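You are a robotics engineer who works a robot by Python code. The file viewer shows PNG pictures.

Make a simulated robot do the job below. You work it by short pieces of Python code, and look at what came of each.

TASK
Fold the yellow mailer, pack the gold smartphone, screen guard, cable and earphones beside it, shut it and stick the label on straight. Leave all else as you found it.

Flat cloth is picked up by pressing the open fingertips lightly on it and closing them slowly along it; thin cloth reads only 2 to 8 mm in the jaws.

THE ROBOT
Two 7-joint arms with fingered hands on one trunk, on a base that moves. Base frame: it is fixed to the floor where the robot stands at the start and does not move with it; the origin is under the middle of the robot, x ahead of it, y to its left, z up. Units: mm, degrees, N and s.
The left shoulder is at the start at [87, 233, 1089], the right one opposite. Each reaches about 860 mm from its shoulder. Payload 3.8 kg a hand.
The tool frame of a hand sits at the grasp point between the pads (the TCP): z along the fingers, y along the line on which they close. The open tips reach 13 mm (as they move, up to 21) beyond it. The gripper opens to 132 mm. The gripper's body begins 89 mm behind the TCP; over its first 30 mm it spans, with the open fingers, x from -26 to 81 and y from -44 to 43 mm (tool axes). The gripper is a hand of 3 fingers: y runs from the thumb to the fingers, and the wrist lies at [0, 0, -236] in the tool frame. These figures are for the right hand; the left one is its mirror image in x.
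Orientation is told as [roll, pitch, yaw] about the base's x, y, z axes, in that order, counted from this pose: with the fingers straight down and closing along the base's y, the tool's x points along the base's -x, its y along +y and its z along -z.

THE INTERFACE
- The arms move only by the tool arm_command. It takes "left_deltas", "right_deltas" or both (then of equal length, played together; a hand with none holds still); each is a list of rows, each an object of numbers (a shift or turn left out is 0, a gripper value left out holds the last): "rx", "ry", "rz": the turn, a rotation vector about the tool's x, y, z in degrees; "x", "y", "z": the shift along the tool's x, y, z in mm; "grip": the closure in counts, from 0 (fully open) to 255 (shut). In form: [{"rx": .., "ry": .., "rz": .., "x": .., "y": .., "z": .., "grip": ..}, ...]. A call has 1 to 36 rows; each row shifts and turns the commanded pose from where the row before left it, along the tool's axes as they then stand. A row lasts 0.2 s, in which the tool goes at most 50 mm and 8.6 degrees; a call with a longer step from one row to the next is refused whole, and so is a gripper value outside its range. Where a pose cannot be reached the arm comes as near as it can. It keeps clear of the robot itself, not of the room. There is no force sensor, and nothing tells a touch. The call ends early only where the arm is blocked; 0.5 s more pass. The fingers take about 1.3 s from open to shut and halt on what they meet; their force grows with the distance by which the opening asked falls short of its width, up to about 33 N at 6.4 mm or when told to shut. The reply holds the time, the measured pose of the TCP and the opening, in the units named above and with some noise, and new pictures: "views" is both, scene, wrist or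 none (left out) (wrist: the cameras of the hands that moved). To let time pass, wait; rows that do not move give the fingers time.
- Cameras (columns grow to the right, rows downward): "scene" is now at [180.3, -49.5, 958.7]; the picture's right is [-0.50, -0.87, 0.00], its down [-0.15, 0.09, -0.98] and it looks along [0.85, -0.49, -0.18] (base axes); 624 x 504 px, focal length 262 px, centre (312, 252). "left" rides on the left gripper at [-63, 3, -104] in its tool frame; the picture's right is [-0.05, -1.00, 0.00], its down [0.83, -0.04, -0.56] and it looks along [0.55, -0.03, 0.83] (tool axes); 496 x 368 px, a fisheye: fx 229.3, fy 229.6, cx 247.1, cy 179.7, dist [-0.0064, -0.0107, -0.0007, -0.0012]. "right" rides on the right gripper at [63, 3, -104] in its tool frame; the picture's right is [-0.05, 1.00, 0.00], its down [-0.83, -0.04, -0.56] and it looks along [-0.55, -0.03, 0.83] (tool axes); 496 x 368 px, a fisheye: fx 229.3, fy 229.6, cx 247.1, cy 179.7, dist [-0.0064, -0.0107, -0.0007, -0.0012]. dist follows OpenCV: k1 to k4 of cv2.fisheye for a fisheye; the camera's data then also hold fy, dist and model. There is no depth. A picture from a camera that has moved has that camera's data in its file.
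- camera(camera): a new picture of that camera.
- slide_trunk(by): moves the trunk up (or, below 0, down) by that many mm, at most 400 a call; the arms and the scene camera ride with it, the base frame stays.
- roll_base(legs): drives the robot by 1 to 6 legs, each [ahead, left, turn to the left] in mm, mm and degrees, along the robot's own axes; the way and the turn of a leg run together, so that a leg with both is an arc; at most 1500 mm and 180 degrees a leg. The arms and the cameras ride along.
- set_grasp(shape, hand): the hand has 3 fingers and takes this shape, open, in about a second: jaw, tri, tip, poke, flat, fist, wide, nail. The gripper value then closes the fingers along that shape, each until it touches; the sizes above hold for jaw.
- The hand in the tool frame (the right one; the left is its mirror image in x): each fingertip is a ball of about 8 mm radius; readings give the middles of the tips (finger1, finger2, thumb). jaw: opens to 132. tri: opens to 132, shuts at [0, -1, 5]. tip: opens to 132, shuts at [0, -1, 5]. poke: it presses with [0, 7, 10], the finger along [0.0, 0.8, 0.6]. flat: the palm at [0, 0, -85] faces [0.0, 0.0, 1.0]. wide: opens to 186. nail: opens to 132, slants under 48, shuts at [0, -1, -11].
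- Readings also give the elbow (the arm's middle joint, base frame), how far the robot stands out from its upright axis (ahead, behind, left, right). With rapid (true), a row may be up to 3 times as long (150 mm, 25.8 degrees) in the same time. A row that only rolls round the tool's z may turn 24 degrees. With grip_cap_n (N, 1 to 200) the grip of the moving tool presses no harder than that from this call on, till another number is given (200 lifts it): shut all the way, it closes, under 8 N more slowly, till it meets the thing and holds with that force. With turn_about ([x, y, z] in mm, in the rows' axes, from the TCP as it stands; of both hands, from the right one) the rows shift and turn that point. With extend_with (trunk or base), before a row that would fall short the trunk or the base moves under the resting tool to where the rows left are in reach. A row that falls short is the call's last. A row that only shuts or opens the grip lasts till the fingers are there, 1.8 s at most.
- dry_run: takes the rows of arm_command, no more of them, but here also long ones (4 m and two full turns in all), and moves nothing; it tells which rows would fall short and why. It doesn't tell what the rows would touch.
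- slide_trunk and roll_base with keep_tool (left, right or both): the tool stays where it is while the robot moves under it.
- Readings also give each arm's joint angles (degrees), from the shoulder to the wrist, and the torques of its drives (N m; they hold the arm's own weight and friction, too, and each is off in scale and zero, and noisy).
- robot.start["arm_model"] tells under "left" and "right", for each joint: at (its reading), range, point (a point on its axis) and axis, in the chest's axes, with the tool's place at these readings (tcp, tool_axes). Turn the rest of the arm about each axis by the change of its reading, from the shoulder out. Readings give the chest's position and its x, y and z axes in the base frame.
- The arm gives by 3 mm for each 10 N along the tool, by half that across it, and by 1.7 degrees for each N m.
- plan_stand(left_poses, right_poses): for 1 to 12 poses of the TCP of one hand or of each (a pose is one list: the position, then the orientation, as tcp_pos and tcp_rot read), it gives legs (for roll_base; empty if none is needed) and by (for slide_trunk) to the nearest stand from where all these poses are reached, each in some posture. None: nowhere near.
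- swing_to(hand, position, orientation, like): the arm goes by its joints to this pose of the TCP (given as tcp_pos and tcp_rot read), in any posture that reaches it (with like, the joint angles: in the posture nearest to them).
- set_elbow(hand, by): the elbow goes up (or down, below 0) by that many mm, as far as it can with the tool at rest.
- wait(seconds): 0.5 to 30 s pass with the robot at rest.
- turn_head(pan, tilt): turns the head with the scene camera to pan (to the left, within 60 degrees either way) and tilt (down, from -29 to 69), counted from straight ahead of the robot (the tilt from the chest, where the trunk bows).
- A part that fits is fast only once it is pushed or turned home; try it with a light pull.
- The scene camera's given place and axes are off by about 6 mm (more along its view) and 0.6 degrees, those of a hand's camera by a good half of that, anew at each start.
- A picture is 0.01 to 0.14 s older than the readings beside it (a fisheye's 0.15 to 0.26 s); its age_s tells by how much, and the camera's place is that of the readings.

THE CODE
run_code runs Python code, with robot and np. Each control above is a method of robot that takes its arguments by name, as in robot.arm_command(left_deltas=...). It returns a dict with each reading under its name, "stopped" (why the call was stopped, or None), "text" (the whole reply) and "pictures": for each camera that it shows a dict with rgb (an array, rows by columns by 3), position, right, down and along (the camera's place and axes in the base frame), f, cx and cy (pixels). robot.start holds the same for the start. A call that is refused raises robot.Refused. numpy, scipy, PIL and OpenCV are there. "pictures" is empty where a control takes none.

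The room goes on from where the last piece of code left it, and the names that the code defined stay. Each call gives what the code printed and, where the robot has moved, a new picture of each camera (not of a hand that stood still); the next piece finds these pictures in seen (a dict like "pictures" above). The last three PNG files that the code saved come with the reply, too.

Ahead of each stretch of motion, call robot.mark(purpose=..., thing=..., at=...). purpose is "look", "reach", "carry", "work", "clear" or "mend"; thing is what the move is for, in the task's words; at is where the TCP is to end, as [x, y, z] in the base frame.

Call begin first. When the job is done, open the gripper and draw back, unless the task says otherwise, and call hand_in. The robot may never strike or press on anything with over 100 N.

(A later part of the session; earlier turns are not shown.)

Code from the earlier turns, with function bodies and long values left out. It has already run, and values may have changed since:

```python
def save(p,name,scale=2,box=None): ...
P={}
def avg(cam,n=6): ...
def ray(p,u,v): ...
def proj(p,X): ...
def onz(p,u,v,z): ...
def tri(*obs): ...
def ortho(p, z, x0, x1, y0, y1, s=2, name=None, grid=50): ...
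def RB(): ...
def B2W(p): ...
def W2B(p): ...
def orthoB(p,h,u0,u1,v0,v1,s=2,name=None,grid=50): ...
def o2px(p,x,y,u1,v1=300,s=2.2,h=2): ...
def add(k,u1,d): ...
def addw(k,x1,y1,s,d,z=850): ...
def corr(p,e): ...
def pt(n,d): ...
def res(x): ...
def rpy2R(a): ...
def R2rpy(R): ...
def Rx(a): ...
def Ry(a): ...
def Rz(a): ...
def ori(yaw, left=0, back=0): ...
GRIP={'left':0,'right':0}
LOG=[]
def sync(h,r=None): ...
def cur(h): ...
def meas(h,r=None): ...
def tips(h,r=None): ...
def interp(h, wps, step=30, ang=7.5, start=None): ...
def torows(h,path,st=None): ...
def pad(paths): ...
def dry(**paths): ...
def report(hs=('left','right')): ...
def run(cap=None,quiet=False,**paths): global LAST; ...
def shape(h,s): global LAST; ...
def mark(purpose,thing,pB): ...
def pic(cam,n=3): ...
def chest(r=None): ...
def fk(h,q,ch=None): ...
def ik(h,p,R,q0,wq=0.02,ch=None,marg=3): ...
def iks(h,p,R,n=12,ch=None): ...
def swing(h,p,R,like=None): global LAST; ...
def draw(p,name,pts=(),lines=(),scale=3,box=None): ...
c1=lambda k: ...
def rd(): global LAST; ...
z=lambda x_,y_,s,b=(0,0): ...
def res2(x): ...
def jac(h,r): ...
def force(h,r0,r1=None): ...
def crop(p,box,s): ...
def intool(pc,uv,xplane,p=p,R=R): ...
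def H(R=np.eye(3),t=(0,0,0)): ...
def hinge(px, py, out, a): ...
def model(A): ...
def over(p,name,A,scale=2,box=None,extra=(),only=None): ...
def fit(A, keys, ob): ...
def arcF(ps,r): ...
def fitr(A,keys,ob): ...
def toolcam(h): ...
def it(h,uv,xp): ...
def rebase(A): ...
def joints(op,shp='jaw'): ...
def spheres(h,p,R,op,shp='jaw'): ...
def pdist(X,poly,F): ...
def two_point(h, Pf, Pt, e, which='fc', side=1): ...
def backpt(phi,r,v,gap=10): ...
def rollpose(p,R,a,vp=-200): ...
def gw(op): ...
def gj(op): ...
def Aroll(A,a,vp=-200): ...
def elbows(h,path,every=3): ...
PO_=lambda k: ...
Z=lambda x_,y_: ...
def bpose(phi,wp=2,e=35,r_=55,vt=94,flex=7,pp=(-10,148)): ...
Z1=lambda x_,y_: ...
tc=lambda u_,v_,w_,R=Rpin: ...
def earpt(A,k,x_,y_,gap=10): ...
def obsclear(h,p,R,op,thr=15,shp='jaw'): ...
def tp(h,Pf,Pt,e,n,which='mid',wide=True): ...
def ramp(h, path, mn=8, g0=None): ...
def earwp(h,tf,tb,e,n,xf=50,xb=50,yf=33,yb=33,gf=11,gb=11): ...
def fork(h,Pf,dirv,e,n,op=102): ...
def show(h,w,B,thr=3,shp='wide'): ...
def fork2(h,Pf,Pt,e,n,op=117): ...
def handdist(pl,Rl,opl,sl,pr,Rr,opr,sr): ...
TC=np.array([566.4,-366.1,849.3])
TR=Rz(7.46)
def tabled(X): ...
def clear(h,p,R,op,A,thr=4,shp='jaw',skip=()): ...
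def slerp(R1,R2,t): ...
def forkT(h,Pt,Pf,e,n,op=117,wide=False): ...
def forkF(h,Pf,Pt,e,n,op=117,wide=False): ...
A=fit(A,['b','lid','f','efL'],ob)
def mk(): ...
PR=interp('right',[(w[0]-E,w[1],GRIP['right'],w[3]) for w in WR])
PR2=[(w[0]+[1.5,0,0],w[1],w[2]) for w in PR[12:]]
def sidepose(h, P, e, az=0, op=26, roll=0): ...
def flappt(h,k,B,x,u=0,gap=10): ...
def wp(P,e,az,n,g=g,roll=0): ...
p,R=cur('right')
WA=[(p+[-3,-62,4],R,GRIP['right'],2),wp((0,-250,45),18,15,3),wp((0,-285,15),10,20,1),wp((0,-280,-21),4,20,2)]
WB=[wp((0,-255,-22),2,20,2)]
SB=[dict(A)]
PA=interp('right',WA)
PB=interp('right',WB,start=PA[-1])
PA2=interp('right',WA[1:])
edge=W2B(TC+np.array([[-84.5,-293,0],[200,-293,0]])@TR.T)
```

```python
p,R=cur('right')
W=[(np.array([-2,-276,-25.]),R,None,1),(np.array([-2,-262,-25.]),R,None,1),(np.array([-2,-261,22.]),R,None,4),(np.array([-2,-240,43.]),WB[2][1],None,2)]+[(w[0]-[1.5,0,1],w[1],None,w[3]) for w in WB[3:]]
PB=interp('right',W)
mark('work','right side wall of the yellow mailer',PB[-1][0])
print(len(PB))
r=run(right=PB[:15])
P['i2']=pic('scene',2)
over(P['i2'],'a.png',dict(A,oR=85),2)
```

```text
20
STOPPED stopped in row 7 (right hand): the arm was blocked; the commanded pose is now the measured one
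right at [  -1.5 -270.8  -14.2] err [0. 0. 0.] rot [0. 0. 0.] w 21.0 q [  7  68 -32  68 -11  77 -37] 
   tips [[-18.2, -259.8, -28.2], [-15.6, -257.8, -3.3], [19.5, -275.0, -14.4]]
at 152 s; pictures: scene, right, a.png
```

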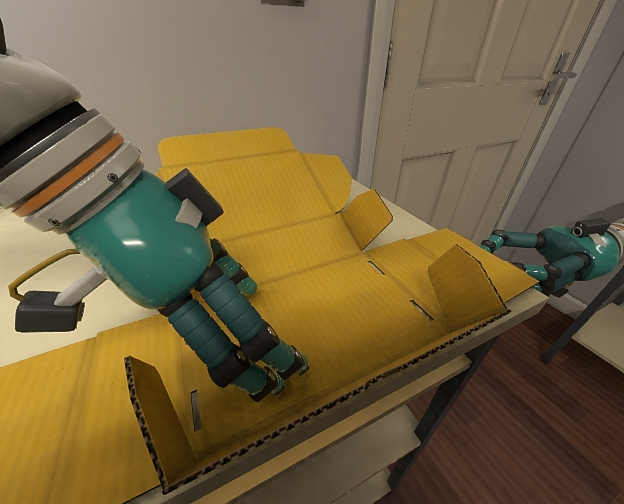

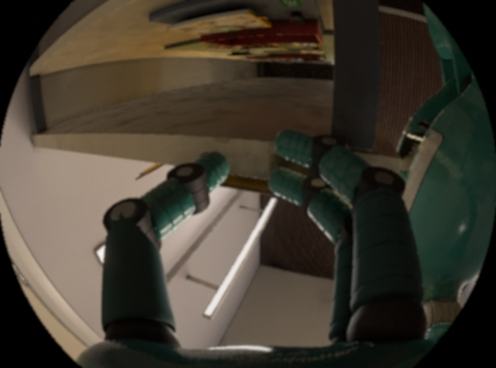

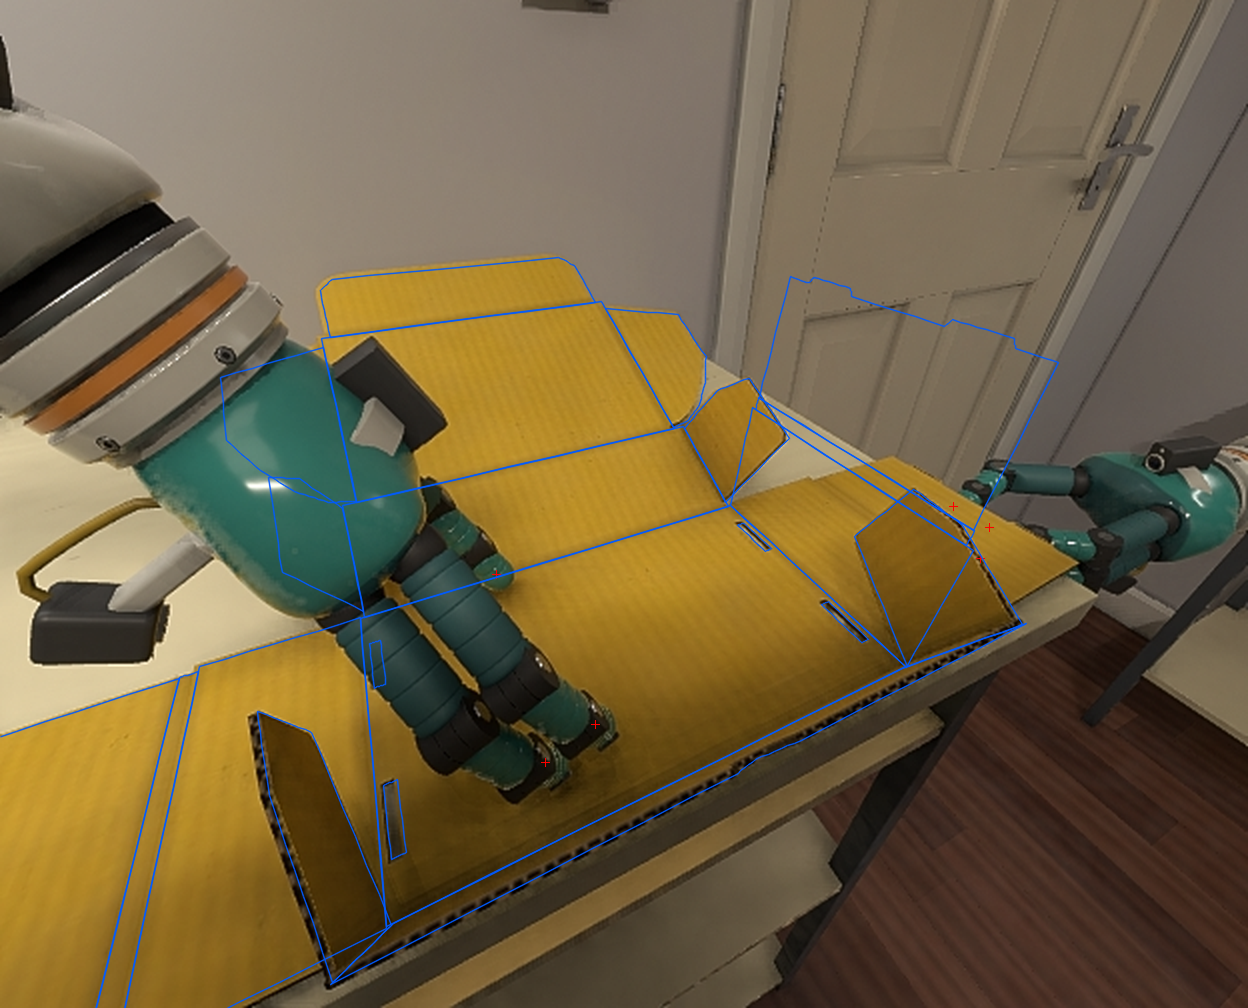

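```python
print(r['text'])
r0=LOG[-2];print(r0['text'])
print(force('right',r0,r).round(1))
report()
P['i2r']=pic('right',3);P['i2l']=pic('left',3)
save(P['i2r'],'b.png',4,(130,100,400,260));save(P['i1r'],'c.png',4,(130,100,400,260));save(P['i2'],'a.png',6,(420,200,624,340))
```

```text
t: 151.9
left_tcp_pos: [570.2, -373.8, 871.5]
left_tcp_rot: [2.8, 27.8, 99.7]
left_width: 91.1
left_shape: wide
left_fingertips: [[-11.4, 53.3, 5.0], [11.9, 53.9, 5.3], [0.0, -54.4, 4.5]]
left_joint angles: [87.8, 38.7, -90.9, 110.3, -97.5, 44.0, 91.8]
left_joint torques: [14.56, 5.43, 6.71, 1.14, -0.08, -0.3, 0.02]
left_elbow: [504.8, 15.9, 1177.3]
right_tcp_pos: [606.4, -689.3, 835.1]
right_tcp_rot: [-8.2, -83.3, 84.9]
right_width: 21.0
right_shape: jaw
right_fingertips: [[13.1, 19.7, 5.9], [-11.9, 17.6, 5.8], [0.1, -21.1, 3.6]]
right_joint angles: [6.8, 67.9, -32.0, 67.9, -10.8, 77.4, -37.2]
right_joint torques: [5.46, 10.64, 3.66, 2.95, 0.13, 1.39, 0.04]
right_elbow: [321.7, -877.5, 1045.7]
right joints allow a turn about the tool's z of: [230.0, -160.0]
trunk travel left (down, up): [-482.0, 0.0]
robot x, y, heading: [210.4, -349.7, 6.9]
stands out: [430.0, 280.0, 392.0, 654.0]
chest position: [195.0, -355.5, 1184.5]
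chest axes: [[0.9854, 0.1243, -0.116], [-0.1251, 0.9921, 0.0005], [0.1152, 0.014, 0.9932]]
head pan, tilt: [-25.1, 36.1]
stopped in row 7 (right hand): the arm was blocked; the commanded pose is now the measured one
t: 149.8
left_tcp_pos: [568.8, -374.3, 870.1]
left_tcp_rot: [3.2, 28.3, 99.8]
left_width: 91.2
left_shape: wide
left_fingertips: [[-11.9, 53.6, 4.9], [11.9, 53.9, 5.3], [0.3, -54.9, 5.6]]
left_joint angles: [87.8, 38.7, -91.0, 110.0, -96.9, 43.5, 91.2]
left_joint torques: [4.33, 0.5, -5.12, 0.54, -0.24, 2.04, 0.02]
left_elbow: [506.4, 13.7, 1175.3]
right_tcp_pos: [609.8, -703.1, 829.6]
right_tcp_rot: [-4.3, -86.1, 82.0]
right_width: 26.9
right_shape: jaw
right_fingertips: [[11.9, 19.4, 5.1], [-11.7, 18.6, 4.8], [-0.4, -22.8, 4.3]]
right_joint angles: [10.5, 64.0, -32.2, 58.0, -12.1, 85.8, -36.8]
right_joint torques: [5.33, 13.82, 4.83, 0.61, 0.73, 0.46, 0.08]
right_elbow: [333.3, -866.3, 1030.0]
right joints allow a turn about the tool's z of: [230.0, -150.0]
trunk travel left (down, up): [-482.0, -1.0]
robot x, y, heading: [210.4, -349.7, 6.9]
stands out: [429.0, 280.0, 393.0, 671.0]
chest position: [194.8, -354.2, 1184.4]
chest axes: [[0.9852, 0.1242, -0.1178], [-0.1252, 0.9921, -0.0006], [0.1168, 0.0153, 0.993]]
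head pan, tilt: [-25.1, 36.1]
[ 1.7 -7.8  0.5]
left at [ 4.4 46.7 22.2] err [ 3.9 -0.8 15. ] rot [ 0.  -0.5 -0.1] w 91.1 q [ 88  39 -91 110 -98  44  92] 
   tips [[-49.4, 53.7, 14.8], [-49.3, 33.0, 25.4], [58.6, 45.3, 15.9]]
right at [  -1.5 -270.8  -14.2] err [0. 0. 0.] rot [0. 0. 0.] w 21.0 q [  7  68 -32  68 -11  77 -37] 
   tips [[-18.2, -259.8, -28.2], [-15.6, -257.8, -3.3], [19.5, -275.0, -14.4]]
at 152 s; pictures: b.png, c.png, a.png
```

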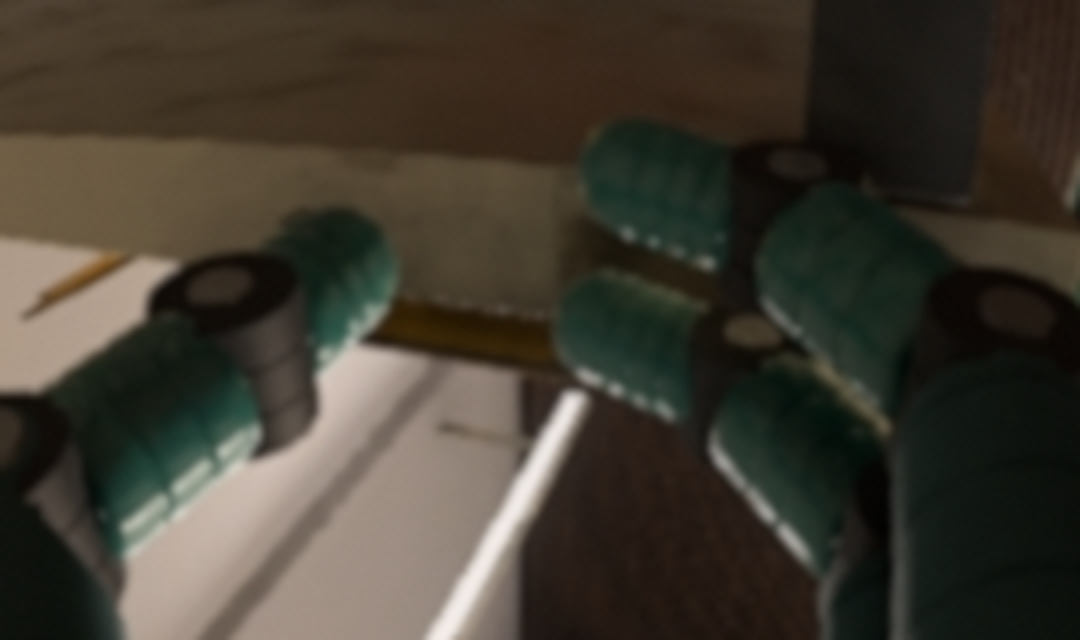

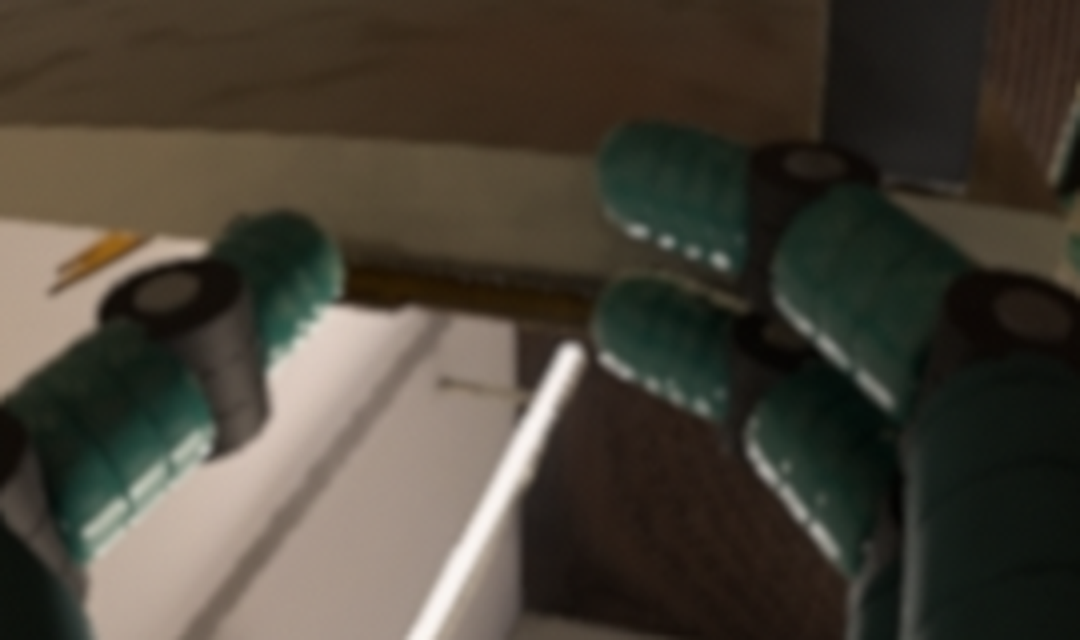

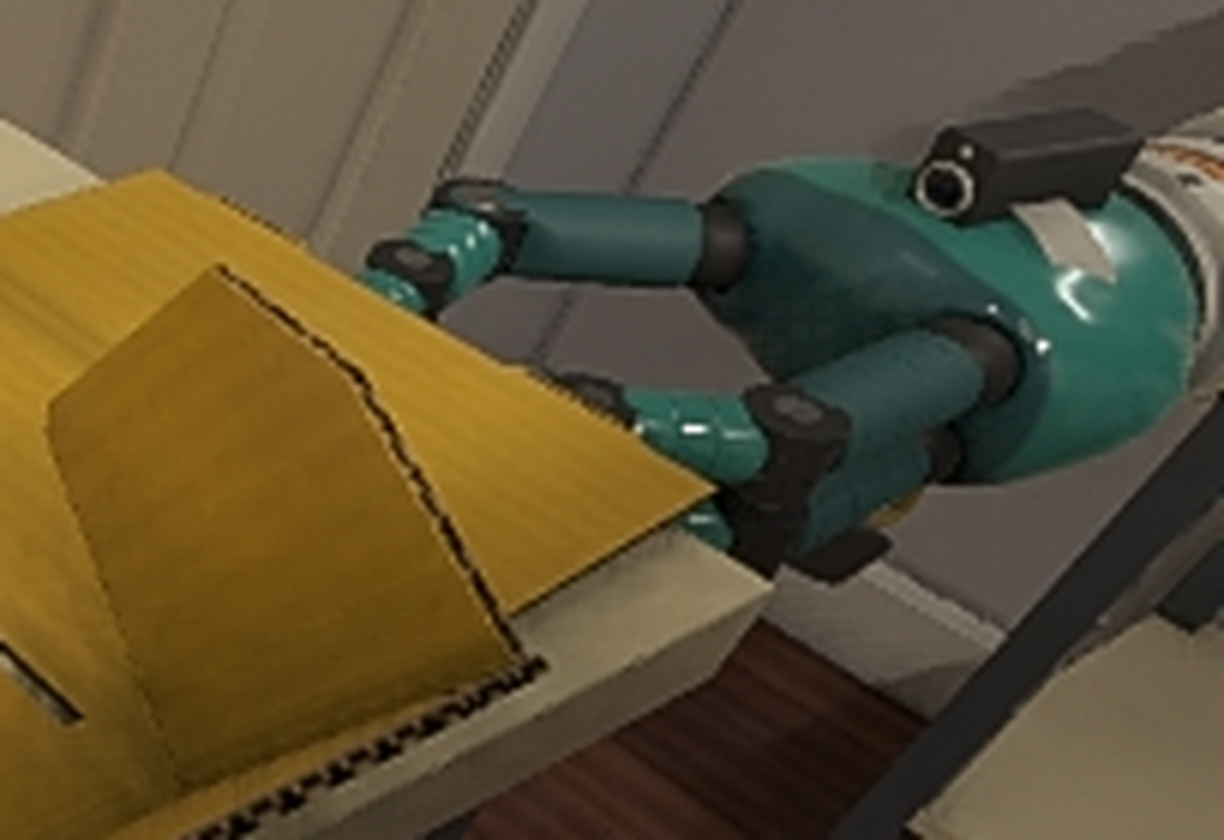

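```python
print('table corner',W2B(onz(P['i2'],420+772/6,200+585/6,849.3)).round(1),W2B(onz(P['i2'],420+680/6,200+530/6,849.3)).round(1))
def tabled(X):
    Y=(B2W(X)-TC)@TR;d=np.stack([-84.5-Y[:,0],-301-Y[:,1],Y[:,2]],1)
    return np.where((d>0).any(1),np.linalg.norm(np.maximum(d,0),axis=1),d.max(1))
sync('left');print(cur('left')[0],GRIP)
pl,Rl=cur('left')
def fbpose(P,e,az):
    _,R=sidepose('right',(0,0,0),e,az);return np.array(P,float)-R@[-12,19,5],R
W=[]
for P_,e,az,n in[((-18,-258.5,3),18,18,2),((-22,-255,11),31,18,2),((-24,-250,21),33,18,1),((-24,-243,32),29,18,1),((-22,-229,50),22,18,2)]:
    p,R=fbpose(P_,e,az);W.append((p,R,None,n));show('right',(p,R,gj(26)),A,6,'jaw')
W+=[(WB[3][0]-[1.5,0,1],slerp(WB[3][1],WB[4][1],.4),None,2)]+[(w[0]-[1.5,0,1],w[1],None,w[3]) for w in WB[4:]]
PB=interp('right',W);print(len(PB))
mark('mend','base of the yellow mailer, to hold it',pl+[0,0,-12])
r=run(left=interp('left',[(pl+[-1,0,-13],Rl,None,2)]))
mark('work','right side wall of the yellow mailer',PB[-1][0])
r=run(right=PB[:8])
P['i3']=pic('scene',2)
over(P['i3'],'a.png',dict(A,oR=28),2)
```

```text
table corner [ -83. -250.    0.] [ -67.  -249.9    0. ]
[ 4.4 46.7 22.2] {'left': 128.8709677419355, 'right': 204.77272727272725}
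TCP [  -3. -272.   -7.] fc [ -22. -265.  -20.] fb [ -20. -258.    3.] th [  19. -275.   -8.] op 26 {'fbtip:iR': -7, 'fbL0:iR': -6, 'fbL1:iR': 0, 'fbtip:table': 5} {}
TCP [  -7. -271.    3.] fc [ -28. -266.   -9.] fb [ -24. -255.   11.] th [  14. -274.    1.] op 26 {'fctip:iR': 2, 'fcL0:iR': 0, 'fcL1:iR': 3, 'fbtip:iR': 1, 'fbL0:iR': 4, 'thtip:iR': 4} {}
TCP [  -9. -266.   14.] fc [ -30. -262.    1.] fb [ -26. -250.   21.] th [  12. -269.   11.] op 26 {'fctip:iR': -9, 'fcL0:iR': -6, 'fcL1:iR': 3, 'thtip:iR': 4} {}
TCP [  -9. -259.   24.] fc [ -30. -254.   11.] fb [ -26. -243.   32.] th [  12. -261.   22.] op 26 {'fctip:iR': 1, 'fcL0:iR': 3, 'fctip:table': 6} {}
TCP [  -7. -244.   41.] fc [ -27. -237.   28.] fb [ -24. -229.   50.] th [  15. -246.   39.] op 26 {} {}
20
left at [ 5.  44.8 21.3] err [ 1.7 -1.9 12.1] rot [-0.4  0.1 -0. ] w 91.0 q [ 87  39 -91 110 -97  44  91] 
   tips [[-49.5, 52.9, 14.7], [-48.6, 31.1, 24.7], [59.2, 43.3, 14.9]]
right at [  -7.6 -241.9   42. ] err [-0.8  1.7  1.3] rot [-0.1 -0.1  0.2] w 23.9 q [  2  87 -30  94 -13  58 -27] 
   tips [[-27.3, -235.3, 28.3], [-23.4, -227.0, 51.7], [14.1, -246.2, 39.7]]
at 156 s; pictures: scene, right, a.png
```

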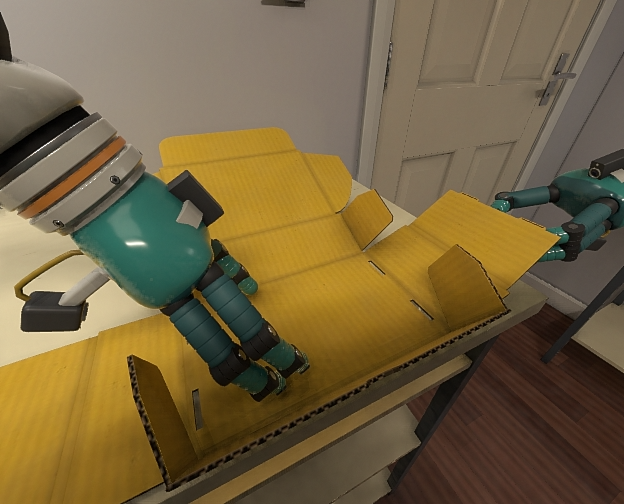

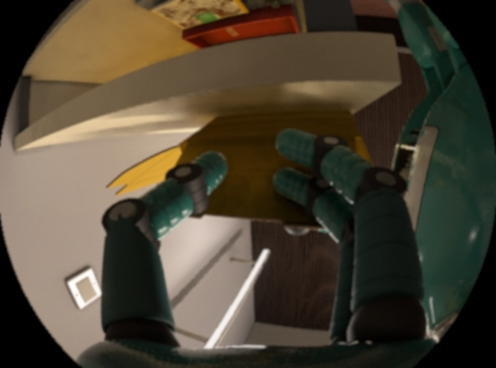

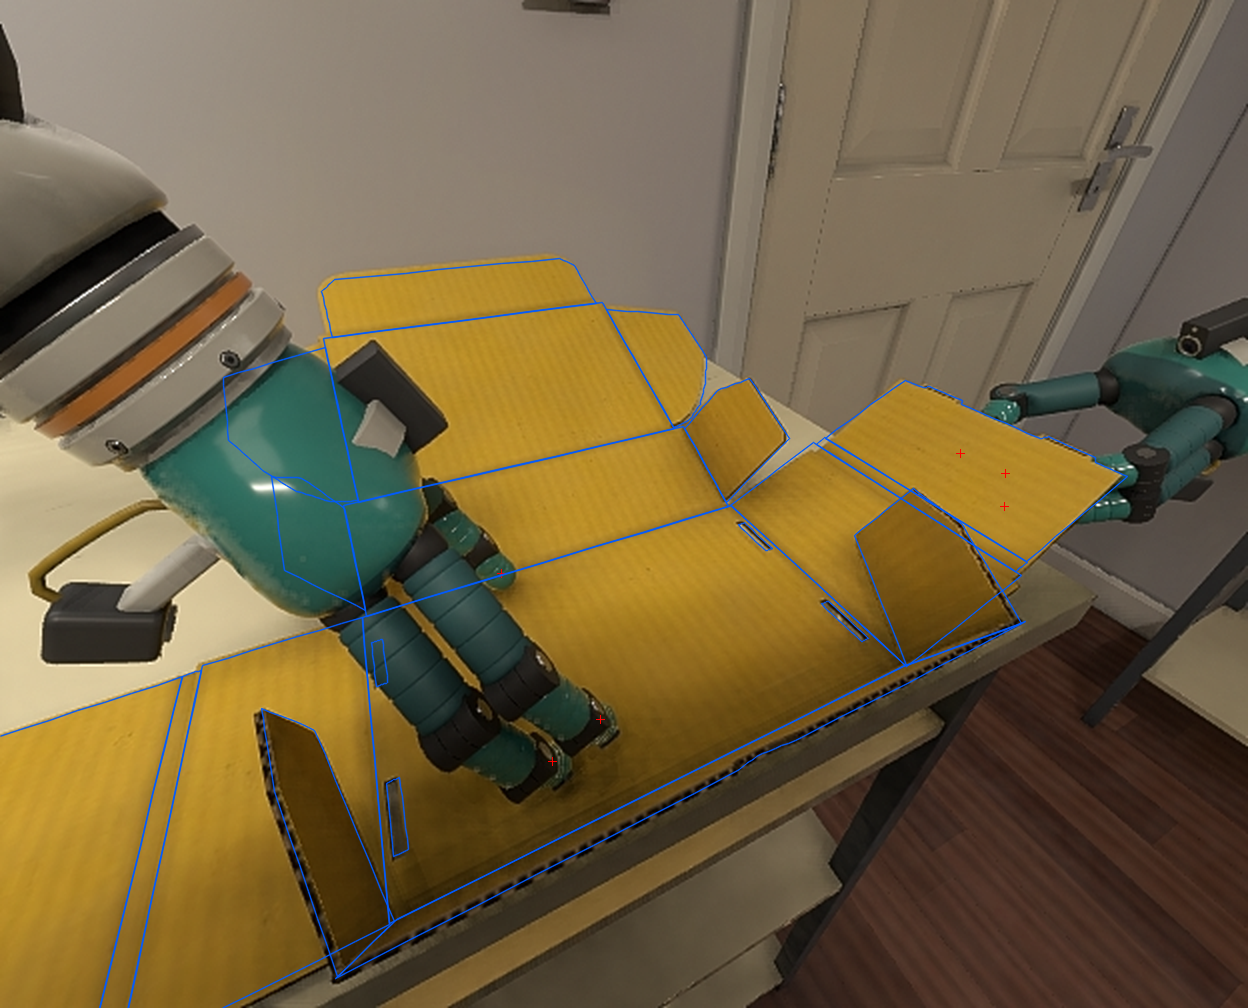

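```python
r=run(right=PB[8:15])
P['i4']=pic('scene',2)
over(P['i4'],'a.png',dict(A,oR=70,sR=15,iR=15),2)
print([w[0].round().tolist() for w in PB[14:]])
```

```text
right at [  -2.4 -111.9  130.8] err [-0.7  1.   2.4] rot [-0.  -0.2  0.5] w 24.5 q [ 38  92 -39 120 -51  54  25] 
   tips [[-23.3, -116.5, 118.1], [-24.5, -98.2, 135.8], [19.6, -111.3, 127.8]]
[[-2.0, -113.0, 128.0], [-2.0, -90.0, 130.0], [-2.0, -75.0, 123.0], [-2.0, -61.0, 116.0], [-2.0, -55.0, 104.0], [-2.0, -50.0, 92.0]]
at 158 s; pictures: scene, right, a.png
```

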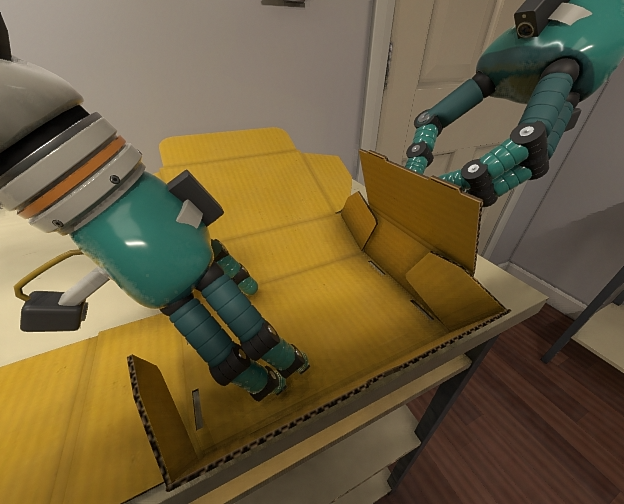

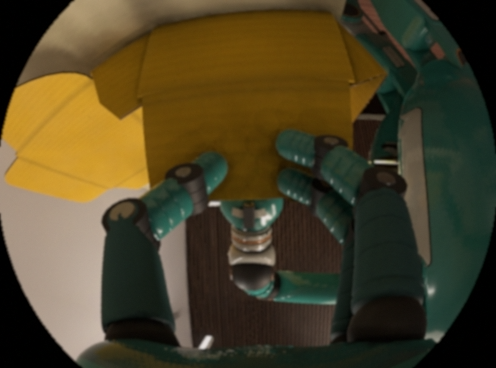

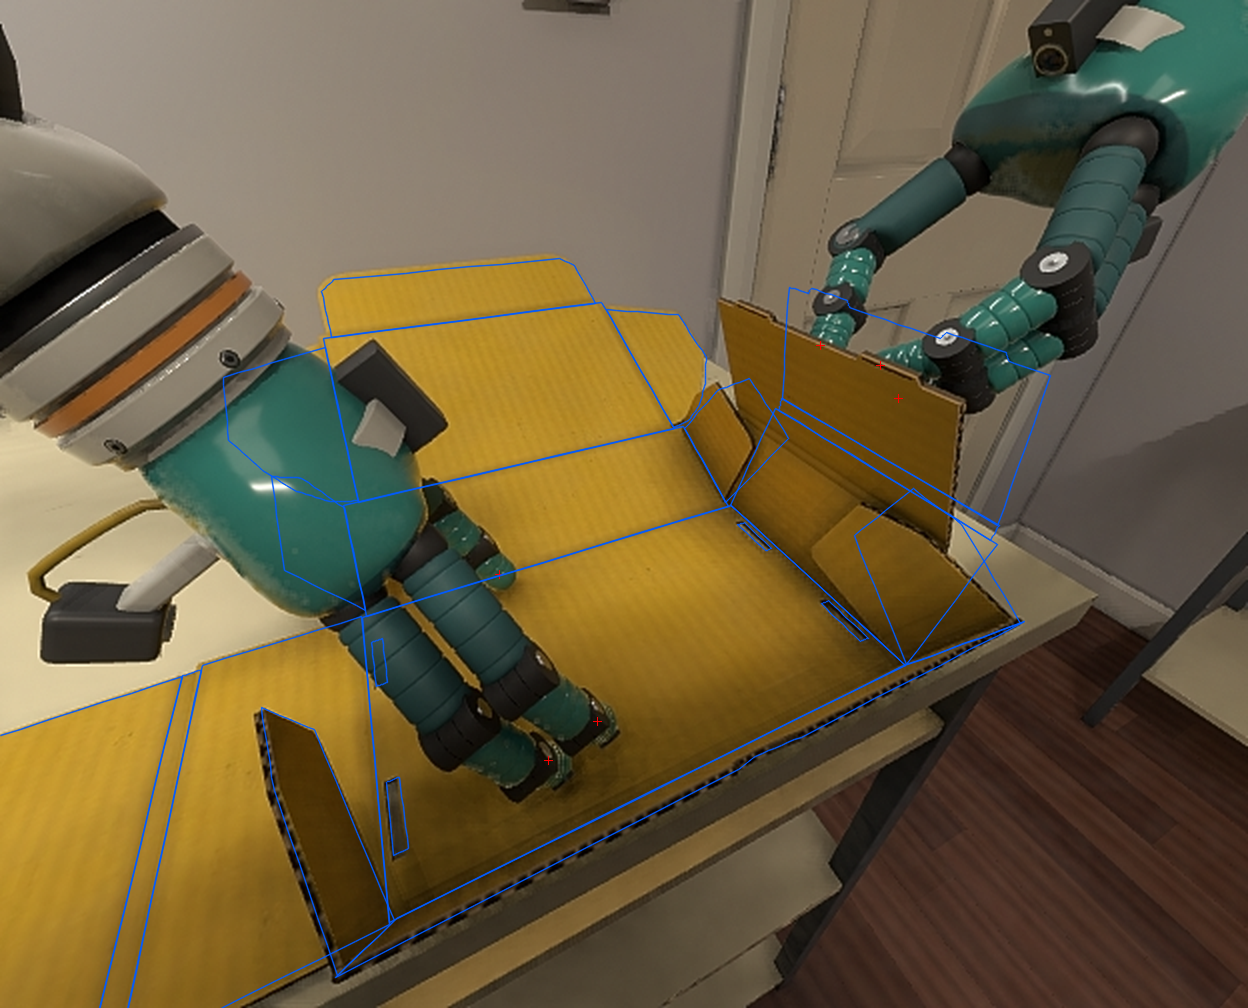

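```python
S=P['i4'];Rr_=seen['right'];Rr_=pic('right',2)
print(model(dict(A,oR=90))[0]['iR'][:2].round())
ob=[(S,'iR',(66.7,66.4),np.array([719,300])/2),(S,'iR',(66.7,-66.4),np.array([962,403])/2),(S,'iR',(0,-68.5),np.array([948,545])/2),(S,'efR',(67.5,-51),np.array([863,503])/2),(S,'efR',(67.5,-3.5),np.array([812,552])/2),(S,'ebR',(67.5,51),np.array([718,384])/2),(S,'ebR',(67.5,3.5),np.array([753,449])/2)]
B=fit(dict(A,oR=85,sR=15,iR=15,efR=95,ebR=95),['oR','sR','iR','efR','ebR'],ob)
over(S,'a.png',B,4,(320,120,560,360));over(Rr_,'b.png',B,2,only=['oR','sR','iR','efR','ebR'])
```

```text
[[ -68. -116.   80.]
 [ -66. -116.  147.]]
{'oR': 89.6, 'sR': 55.4, 'iR': -34.9, 'efR': 100.8, 'ebR': 97.4} res [ 0.4 -0.2 -0.   0.5 -0.6 -1.1  0.  -0.3 -1.3 -1.6 -1.4 -0.6  0.4 -1.9]
at 158 s; pictures: a.png, b.png
```

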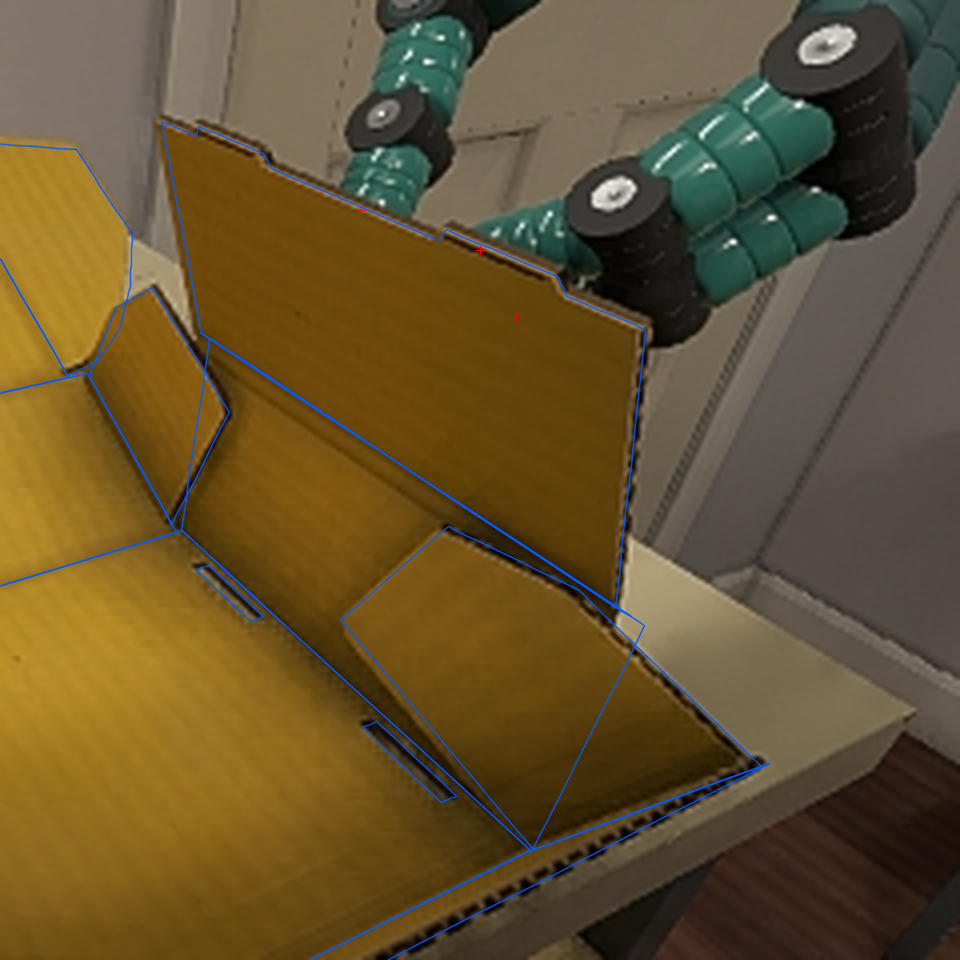

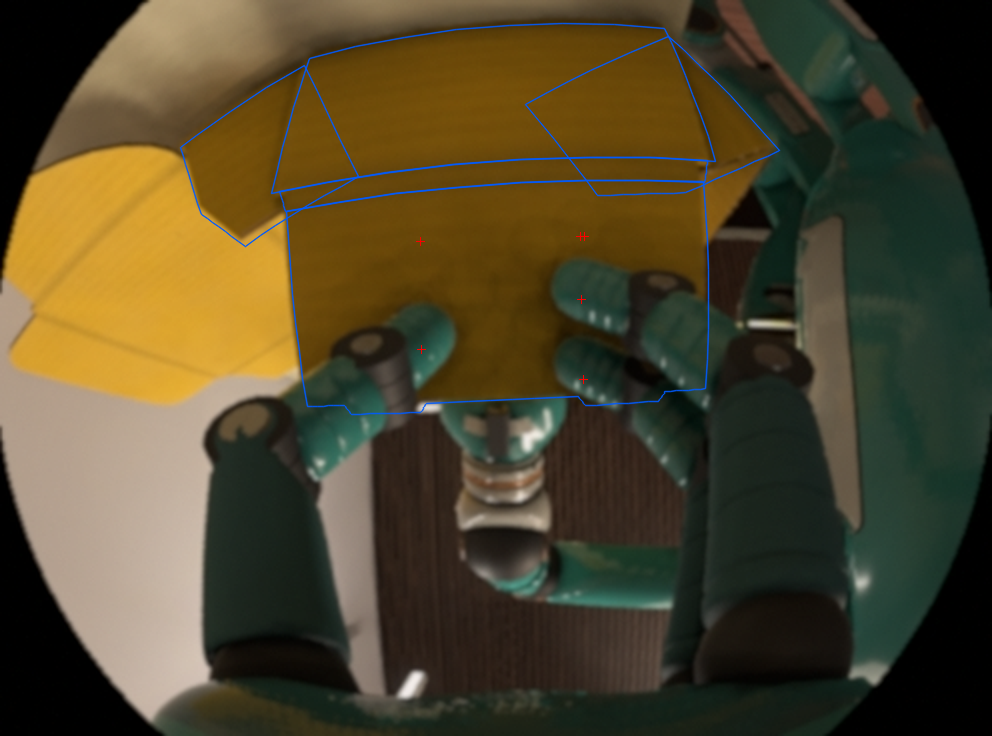

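```python
pp2,Rp2,op,_=two_point('right',(-21,-24,12.5),(19,-14,12.5),74,'fc',-1);print(pp2,op,Rp2.round(2))
Rp2=Ry(-5)@Rp2
W=[(np.array([-2,-46,82.]),PB[-1][1],None,1),(np.array([-2,-10,80.]),slerp(PB[-1][1],Rp2,.5),None,2),(pp2+[0,0,20],Rp2,None,2),(pp2+[0,0,0],Rp2,None,1),(pp2+[0,0,-15],Rp2,None,2)]
PC=PB[15:]+interp('right',W,start=PB[-1])
for w in PC: print(w[0].round(),clear('right',w[0],w[1],26,dict(A,oR=50,sR=22,iR=22),3,'jaw'),handdist(*meas('left'),91,'wide',w[0],w[1],26,'jaw'))
dry(right=PC);elbows('right',PC,4)
```

```text
[ -0.3 -14.4  18.5] 23.44616584663204 [[-0.1 -1.  -0.1]
 [-1.   0.   0.3]
 [-0.3  0.1 -1. ]]
[ -2. -90. 130.] {} (127, 'block', 'fbtip')
[ -2. -75. 123.] {} (113, 'block', 'fbtip')
[ -2. -61. 116.] {} (99, 'fbL2', 'fbtip')
[ -2. -55. 104.] {} (89, 'fbL1', 'fbtip')
[ -2. -50.  92.] {} (79, 'fbL1', 'fbtip')
[ -2. -46.  82.] {} (71, 'fbL1', 'fbtip')
[ -2. -28.  81.] {} (56, 'fbL1', 'fbtip')
[ -2. -10.  80.] {} (41, 'fbL1', 'fbtip')
[ -1. -12.  59.] {} (35, 'fbL0', 'fbtip')
[ -0. -14.  38.] {} (29, 'fbtip', 'fbL0')
[ -0. -14.  18.] {'fctip:base': 1, 'fctip:table': 3} (23, 'fbtip', 'fbL1')
[ -0. -14.  11.] {'fctip:base': -7, 'fcL0:base': -2, 'fbtip:base': 0, 'thtip:base': -3, 'thL0:base': 2, 'fctip:table': -5, 'fcL0:table': 0, 'fbtip:table': 2, 'thtip:table': -1} (22, 'fbtip', 'fbL1')
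[ -0. -14.   3.] {'fctip:base': -4, 'fcL0:base': -9, 'fcL1:base': 1, 'fbtip:base': -8, 'fbL0:base': -3, 'thtip:base': -7, 'thL0:base': -6, 'fctip:table': -12, 'fcL0:table': -7, 'fbtip:table': -6, 'fbL0:table': -1, 'thtip:table': -9, 'thL0:table': -4} (22, 'fbtip', 'fbL1')
every row is in reach
right fingertips at the last pose, as now bent (base frame): [[551.0, -446.0, 846.0], [548.0, -423.0, 852.0], [593.0, -430.0, 850.0]]
0 [ 47  87 -43 123 -62  59  37] 0.0 elbow [-226. -432.  343.] wrist [  -1. -236.  316.]
4 [ 65  69 -56 127 -90  78  70] 0.0 elbow [-128. -378.  318.] wrist [  -1. -107.  322.]
8 [ 64  62 -60 126 -97  76  77] 0.0 elbow [-107. -355.  288.] wrist [ -4. -74. 287.]
12 [  59   60  -64  123 -105   71   75] 0.0 elbow [-116. -354.  259.] wrist [ -4. -78. 231.]
at 158 s; pictures: scene
```

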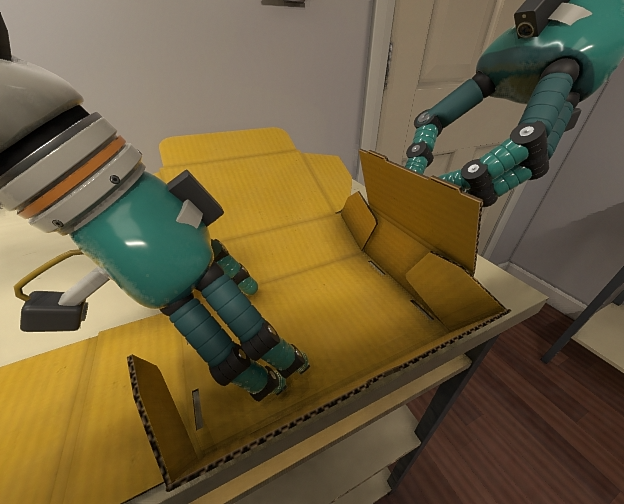

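```python
mark('work','right inner wall of the yellow mailer',PC[5][0])
r=run(right=PC[:6])
P['i5']=pic('scene',2)
over(P['i5'],'a.png',dict(A,oR=90,sR=45,iR=45,efR=100,ebR=100),4,(320,120,560,360))
```

```text
right at [ -3.4 -44.3  86.2] err [-1.4  1.7  4.2] rot [-0.2  0.2  0.5] w 25.5 q [ 66  68 -57 128 -90  78  71] 
   tips [[-23.4, -55.0, 79.7], [-24.7, -31.9, 84.3], [18.4, -44.5, 82.7]]
at 159 s; pictures: scene, right, a.png
```

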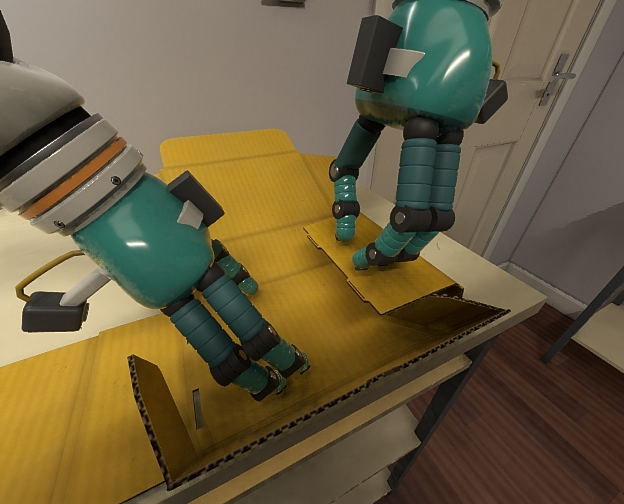

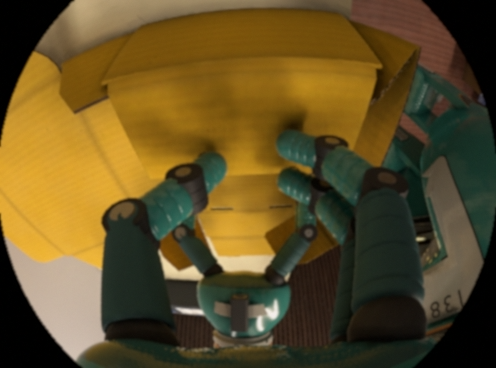

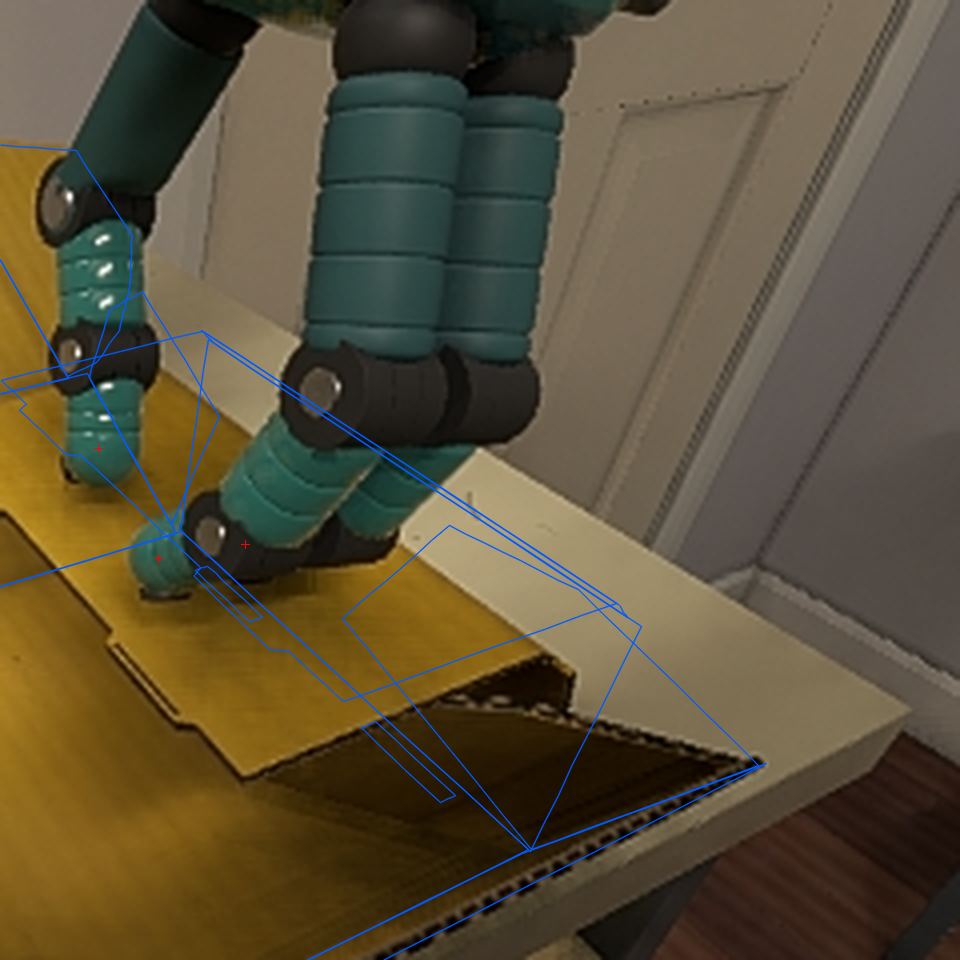

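```python
S=P['i5'];o_=np.array([320,120.])
ob=[(S,'iR',(66.7,-66.4),o_+np.array([245,777])/4),(S,'iR',(0,-68.5),o_+np.array([548,657])/4),(S,'oR',(70.5,-72),o_+np.array([574,676])/4),(S,'iR',(66.7,66.4),np.array([304,227.]))]
B=fit(dict(A,oR=105,sR=40,iR=40),['oR','sR','iR'],ob);print(model(B)[0]['iR'][:2].round())
W=[(np.array([-2,-30,103.]),PB[-1][1],None,2),(np.array([-2,-8,100.]),slerp(PB[-1][1],Rp2,.5),None,2),(pp2+[0,2,25],Rp2,None,2),(pp2+[0,0,0],Rp2,None,1),(pp2+[0,0,-14],Rp2,None,2)]
PC=interp('right',W)
mark('reach','base of the yellow mailer, to hold it',PC[-1][0])
r=run(right=PC[:4],quiet=True)
P['i6']=pic('scene',1);save(P['i6'],'a.png',2)
```

```text
{'oR': 103.9, 'sR': 69.1, 'iR': 10.6} res [-0.2 -0.1 -3.4 -0.7  0.3 -4.6 -0.1  0.1]
[[-68. -91.  71.]
 [-66. -25.  67.]]
at 161 s; pictures: scene, right, a.png
```

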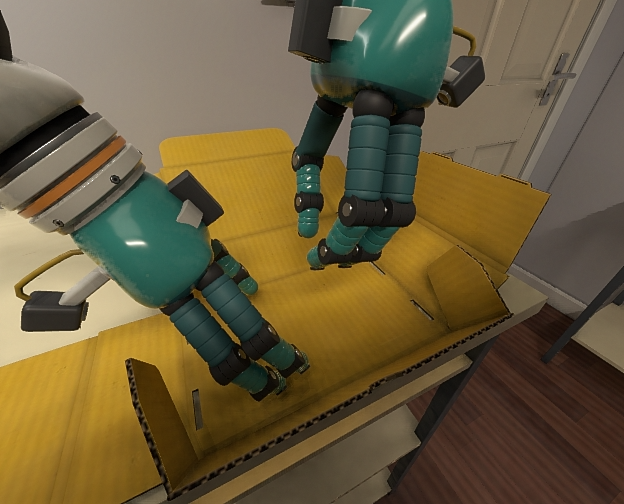

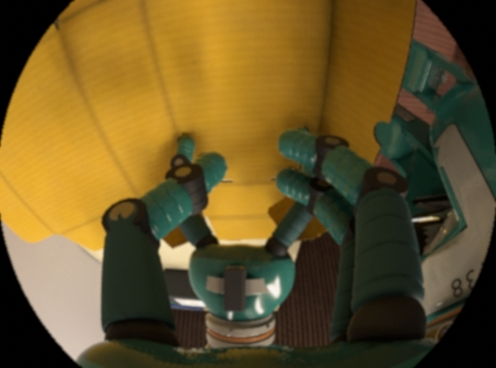

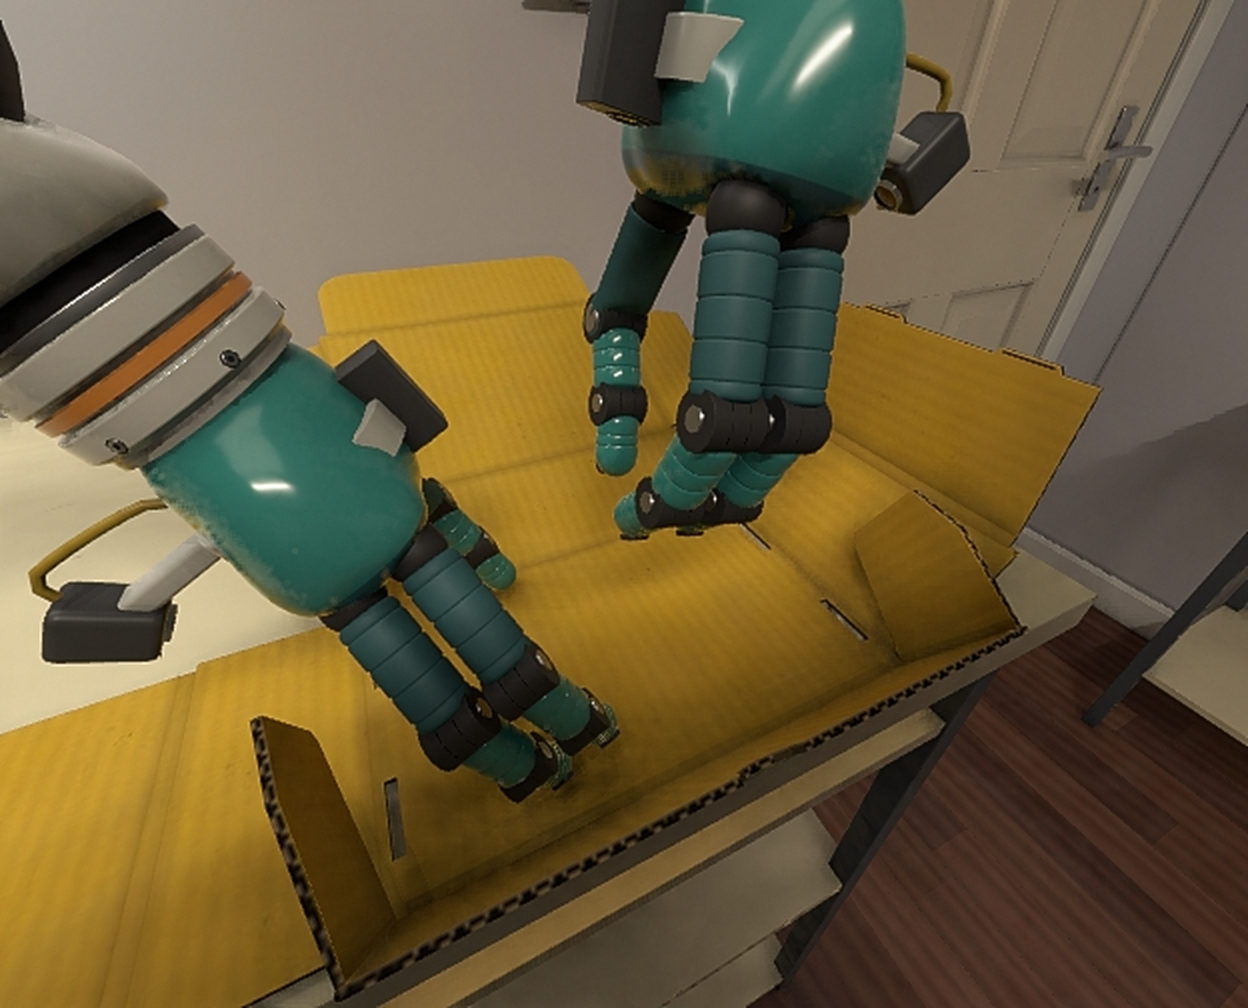

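```python
r=run(right=PC[4:])
P['i7']=pic('scene',3);S=P['i7']
S6=P['i6']
ob=[(S6,'iR',(66.7,-66.4),np.array([1101,388])/2),(S6,'iR',(0,-68.5),np.array([1014,538])/2),(S6,'oR',(70.5,-72),np.array([1018,552])/2),(S6,'f',(69.7,-113.3),np.array([338,996])/2),(S6,'f',(69.7,113.3),np.array([1024,631])/2),(S6,'efL',(67.5,51),np.array([258,718])/2),(S6,'efR',(67.5,-51),np.array([915,491])/2)]
A=fit(dict(A,oR=50,sR=20,iR=20),['oR','sR','iR','f','efL','efR'],ob)
over(S,'a.png',A,2);over(pic('left',2),'b.png',A,2,only=['efL','ebL','b','f','dL'])
```

```text
right at [ -3.  -11.6  19.6] err [-2.7  2.8 15.1] rot [0.1 0.  0.3] w 26.7 q [  61   61  -64  125 -103   72   76] 
   tips [[-23.8, -22.4, 14.3], [-23.2, 2.1, 17.1], [18.9, -12.7, 16.3]]
{'oR': 49.4, 'sR': 56.1, 'iR': -23.7, 'f': 61.1, 'efL': 78.1, 'efR': 78.6} res [ 0.   0.7 -0.1 -1.  -0.4 -0.  -0.3  0.3  3.4 -0.7 -0.5 -1.8 -0.1 -0.9]
at 162 s; pictures: scene, right, a.png, b.png
```

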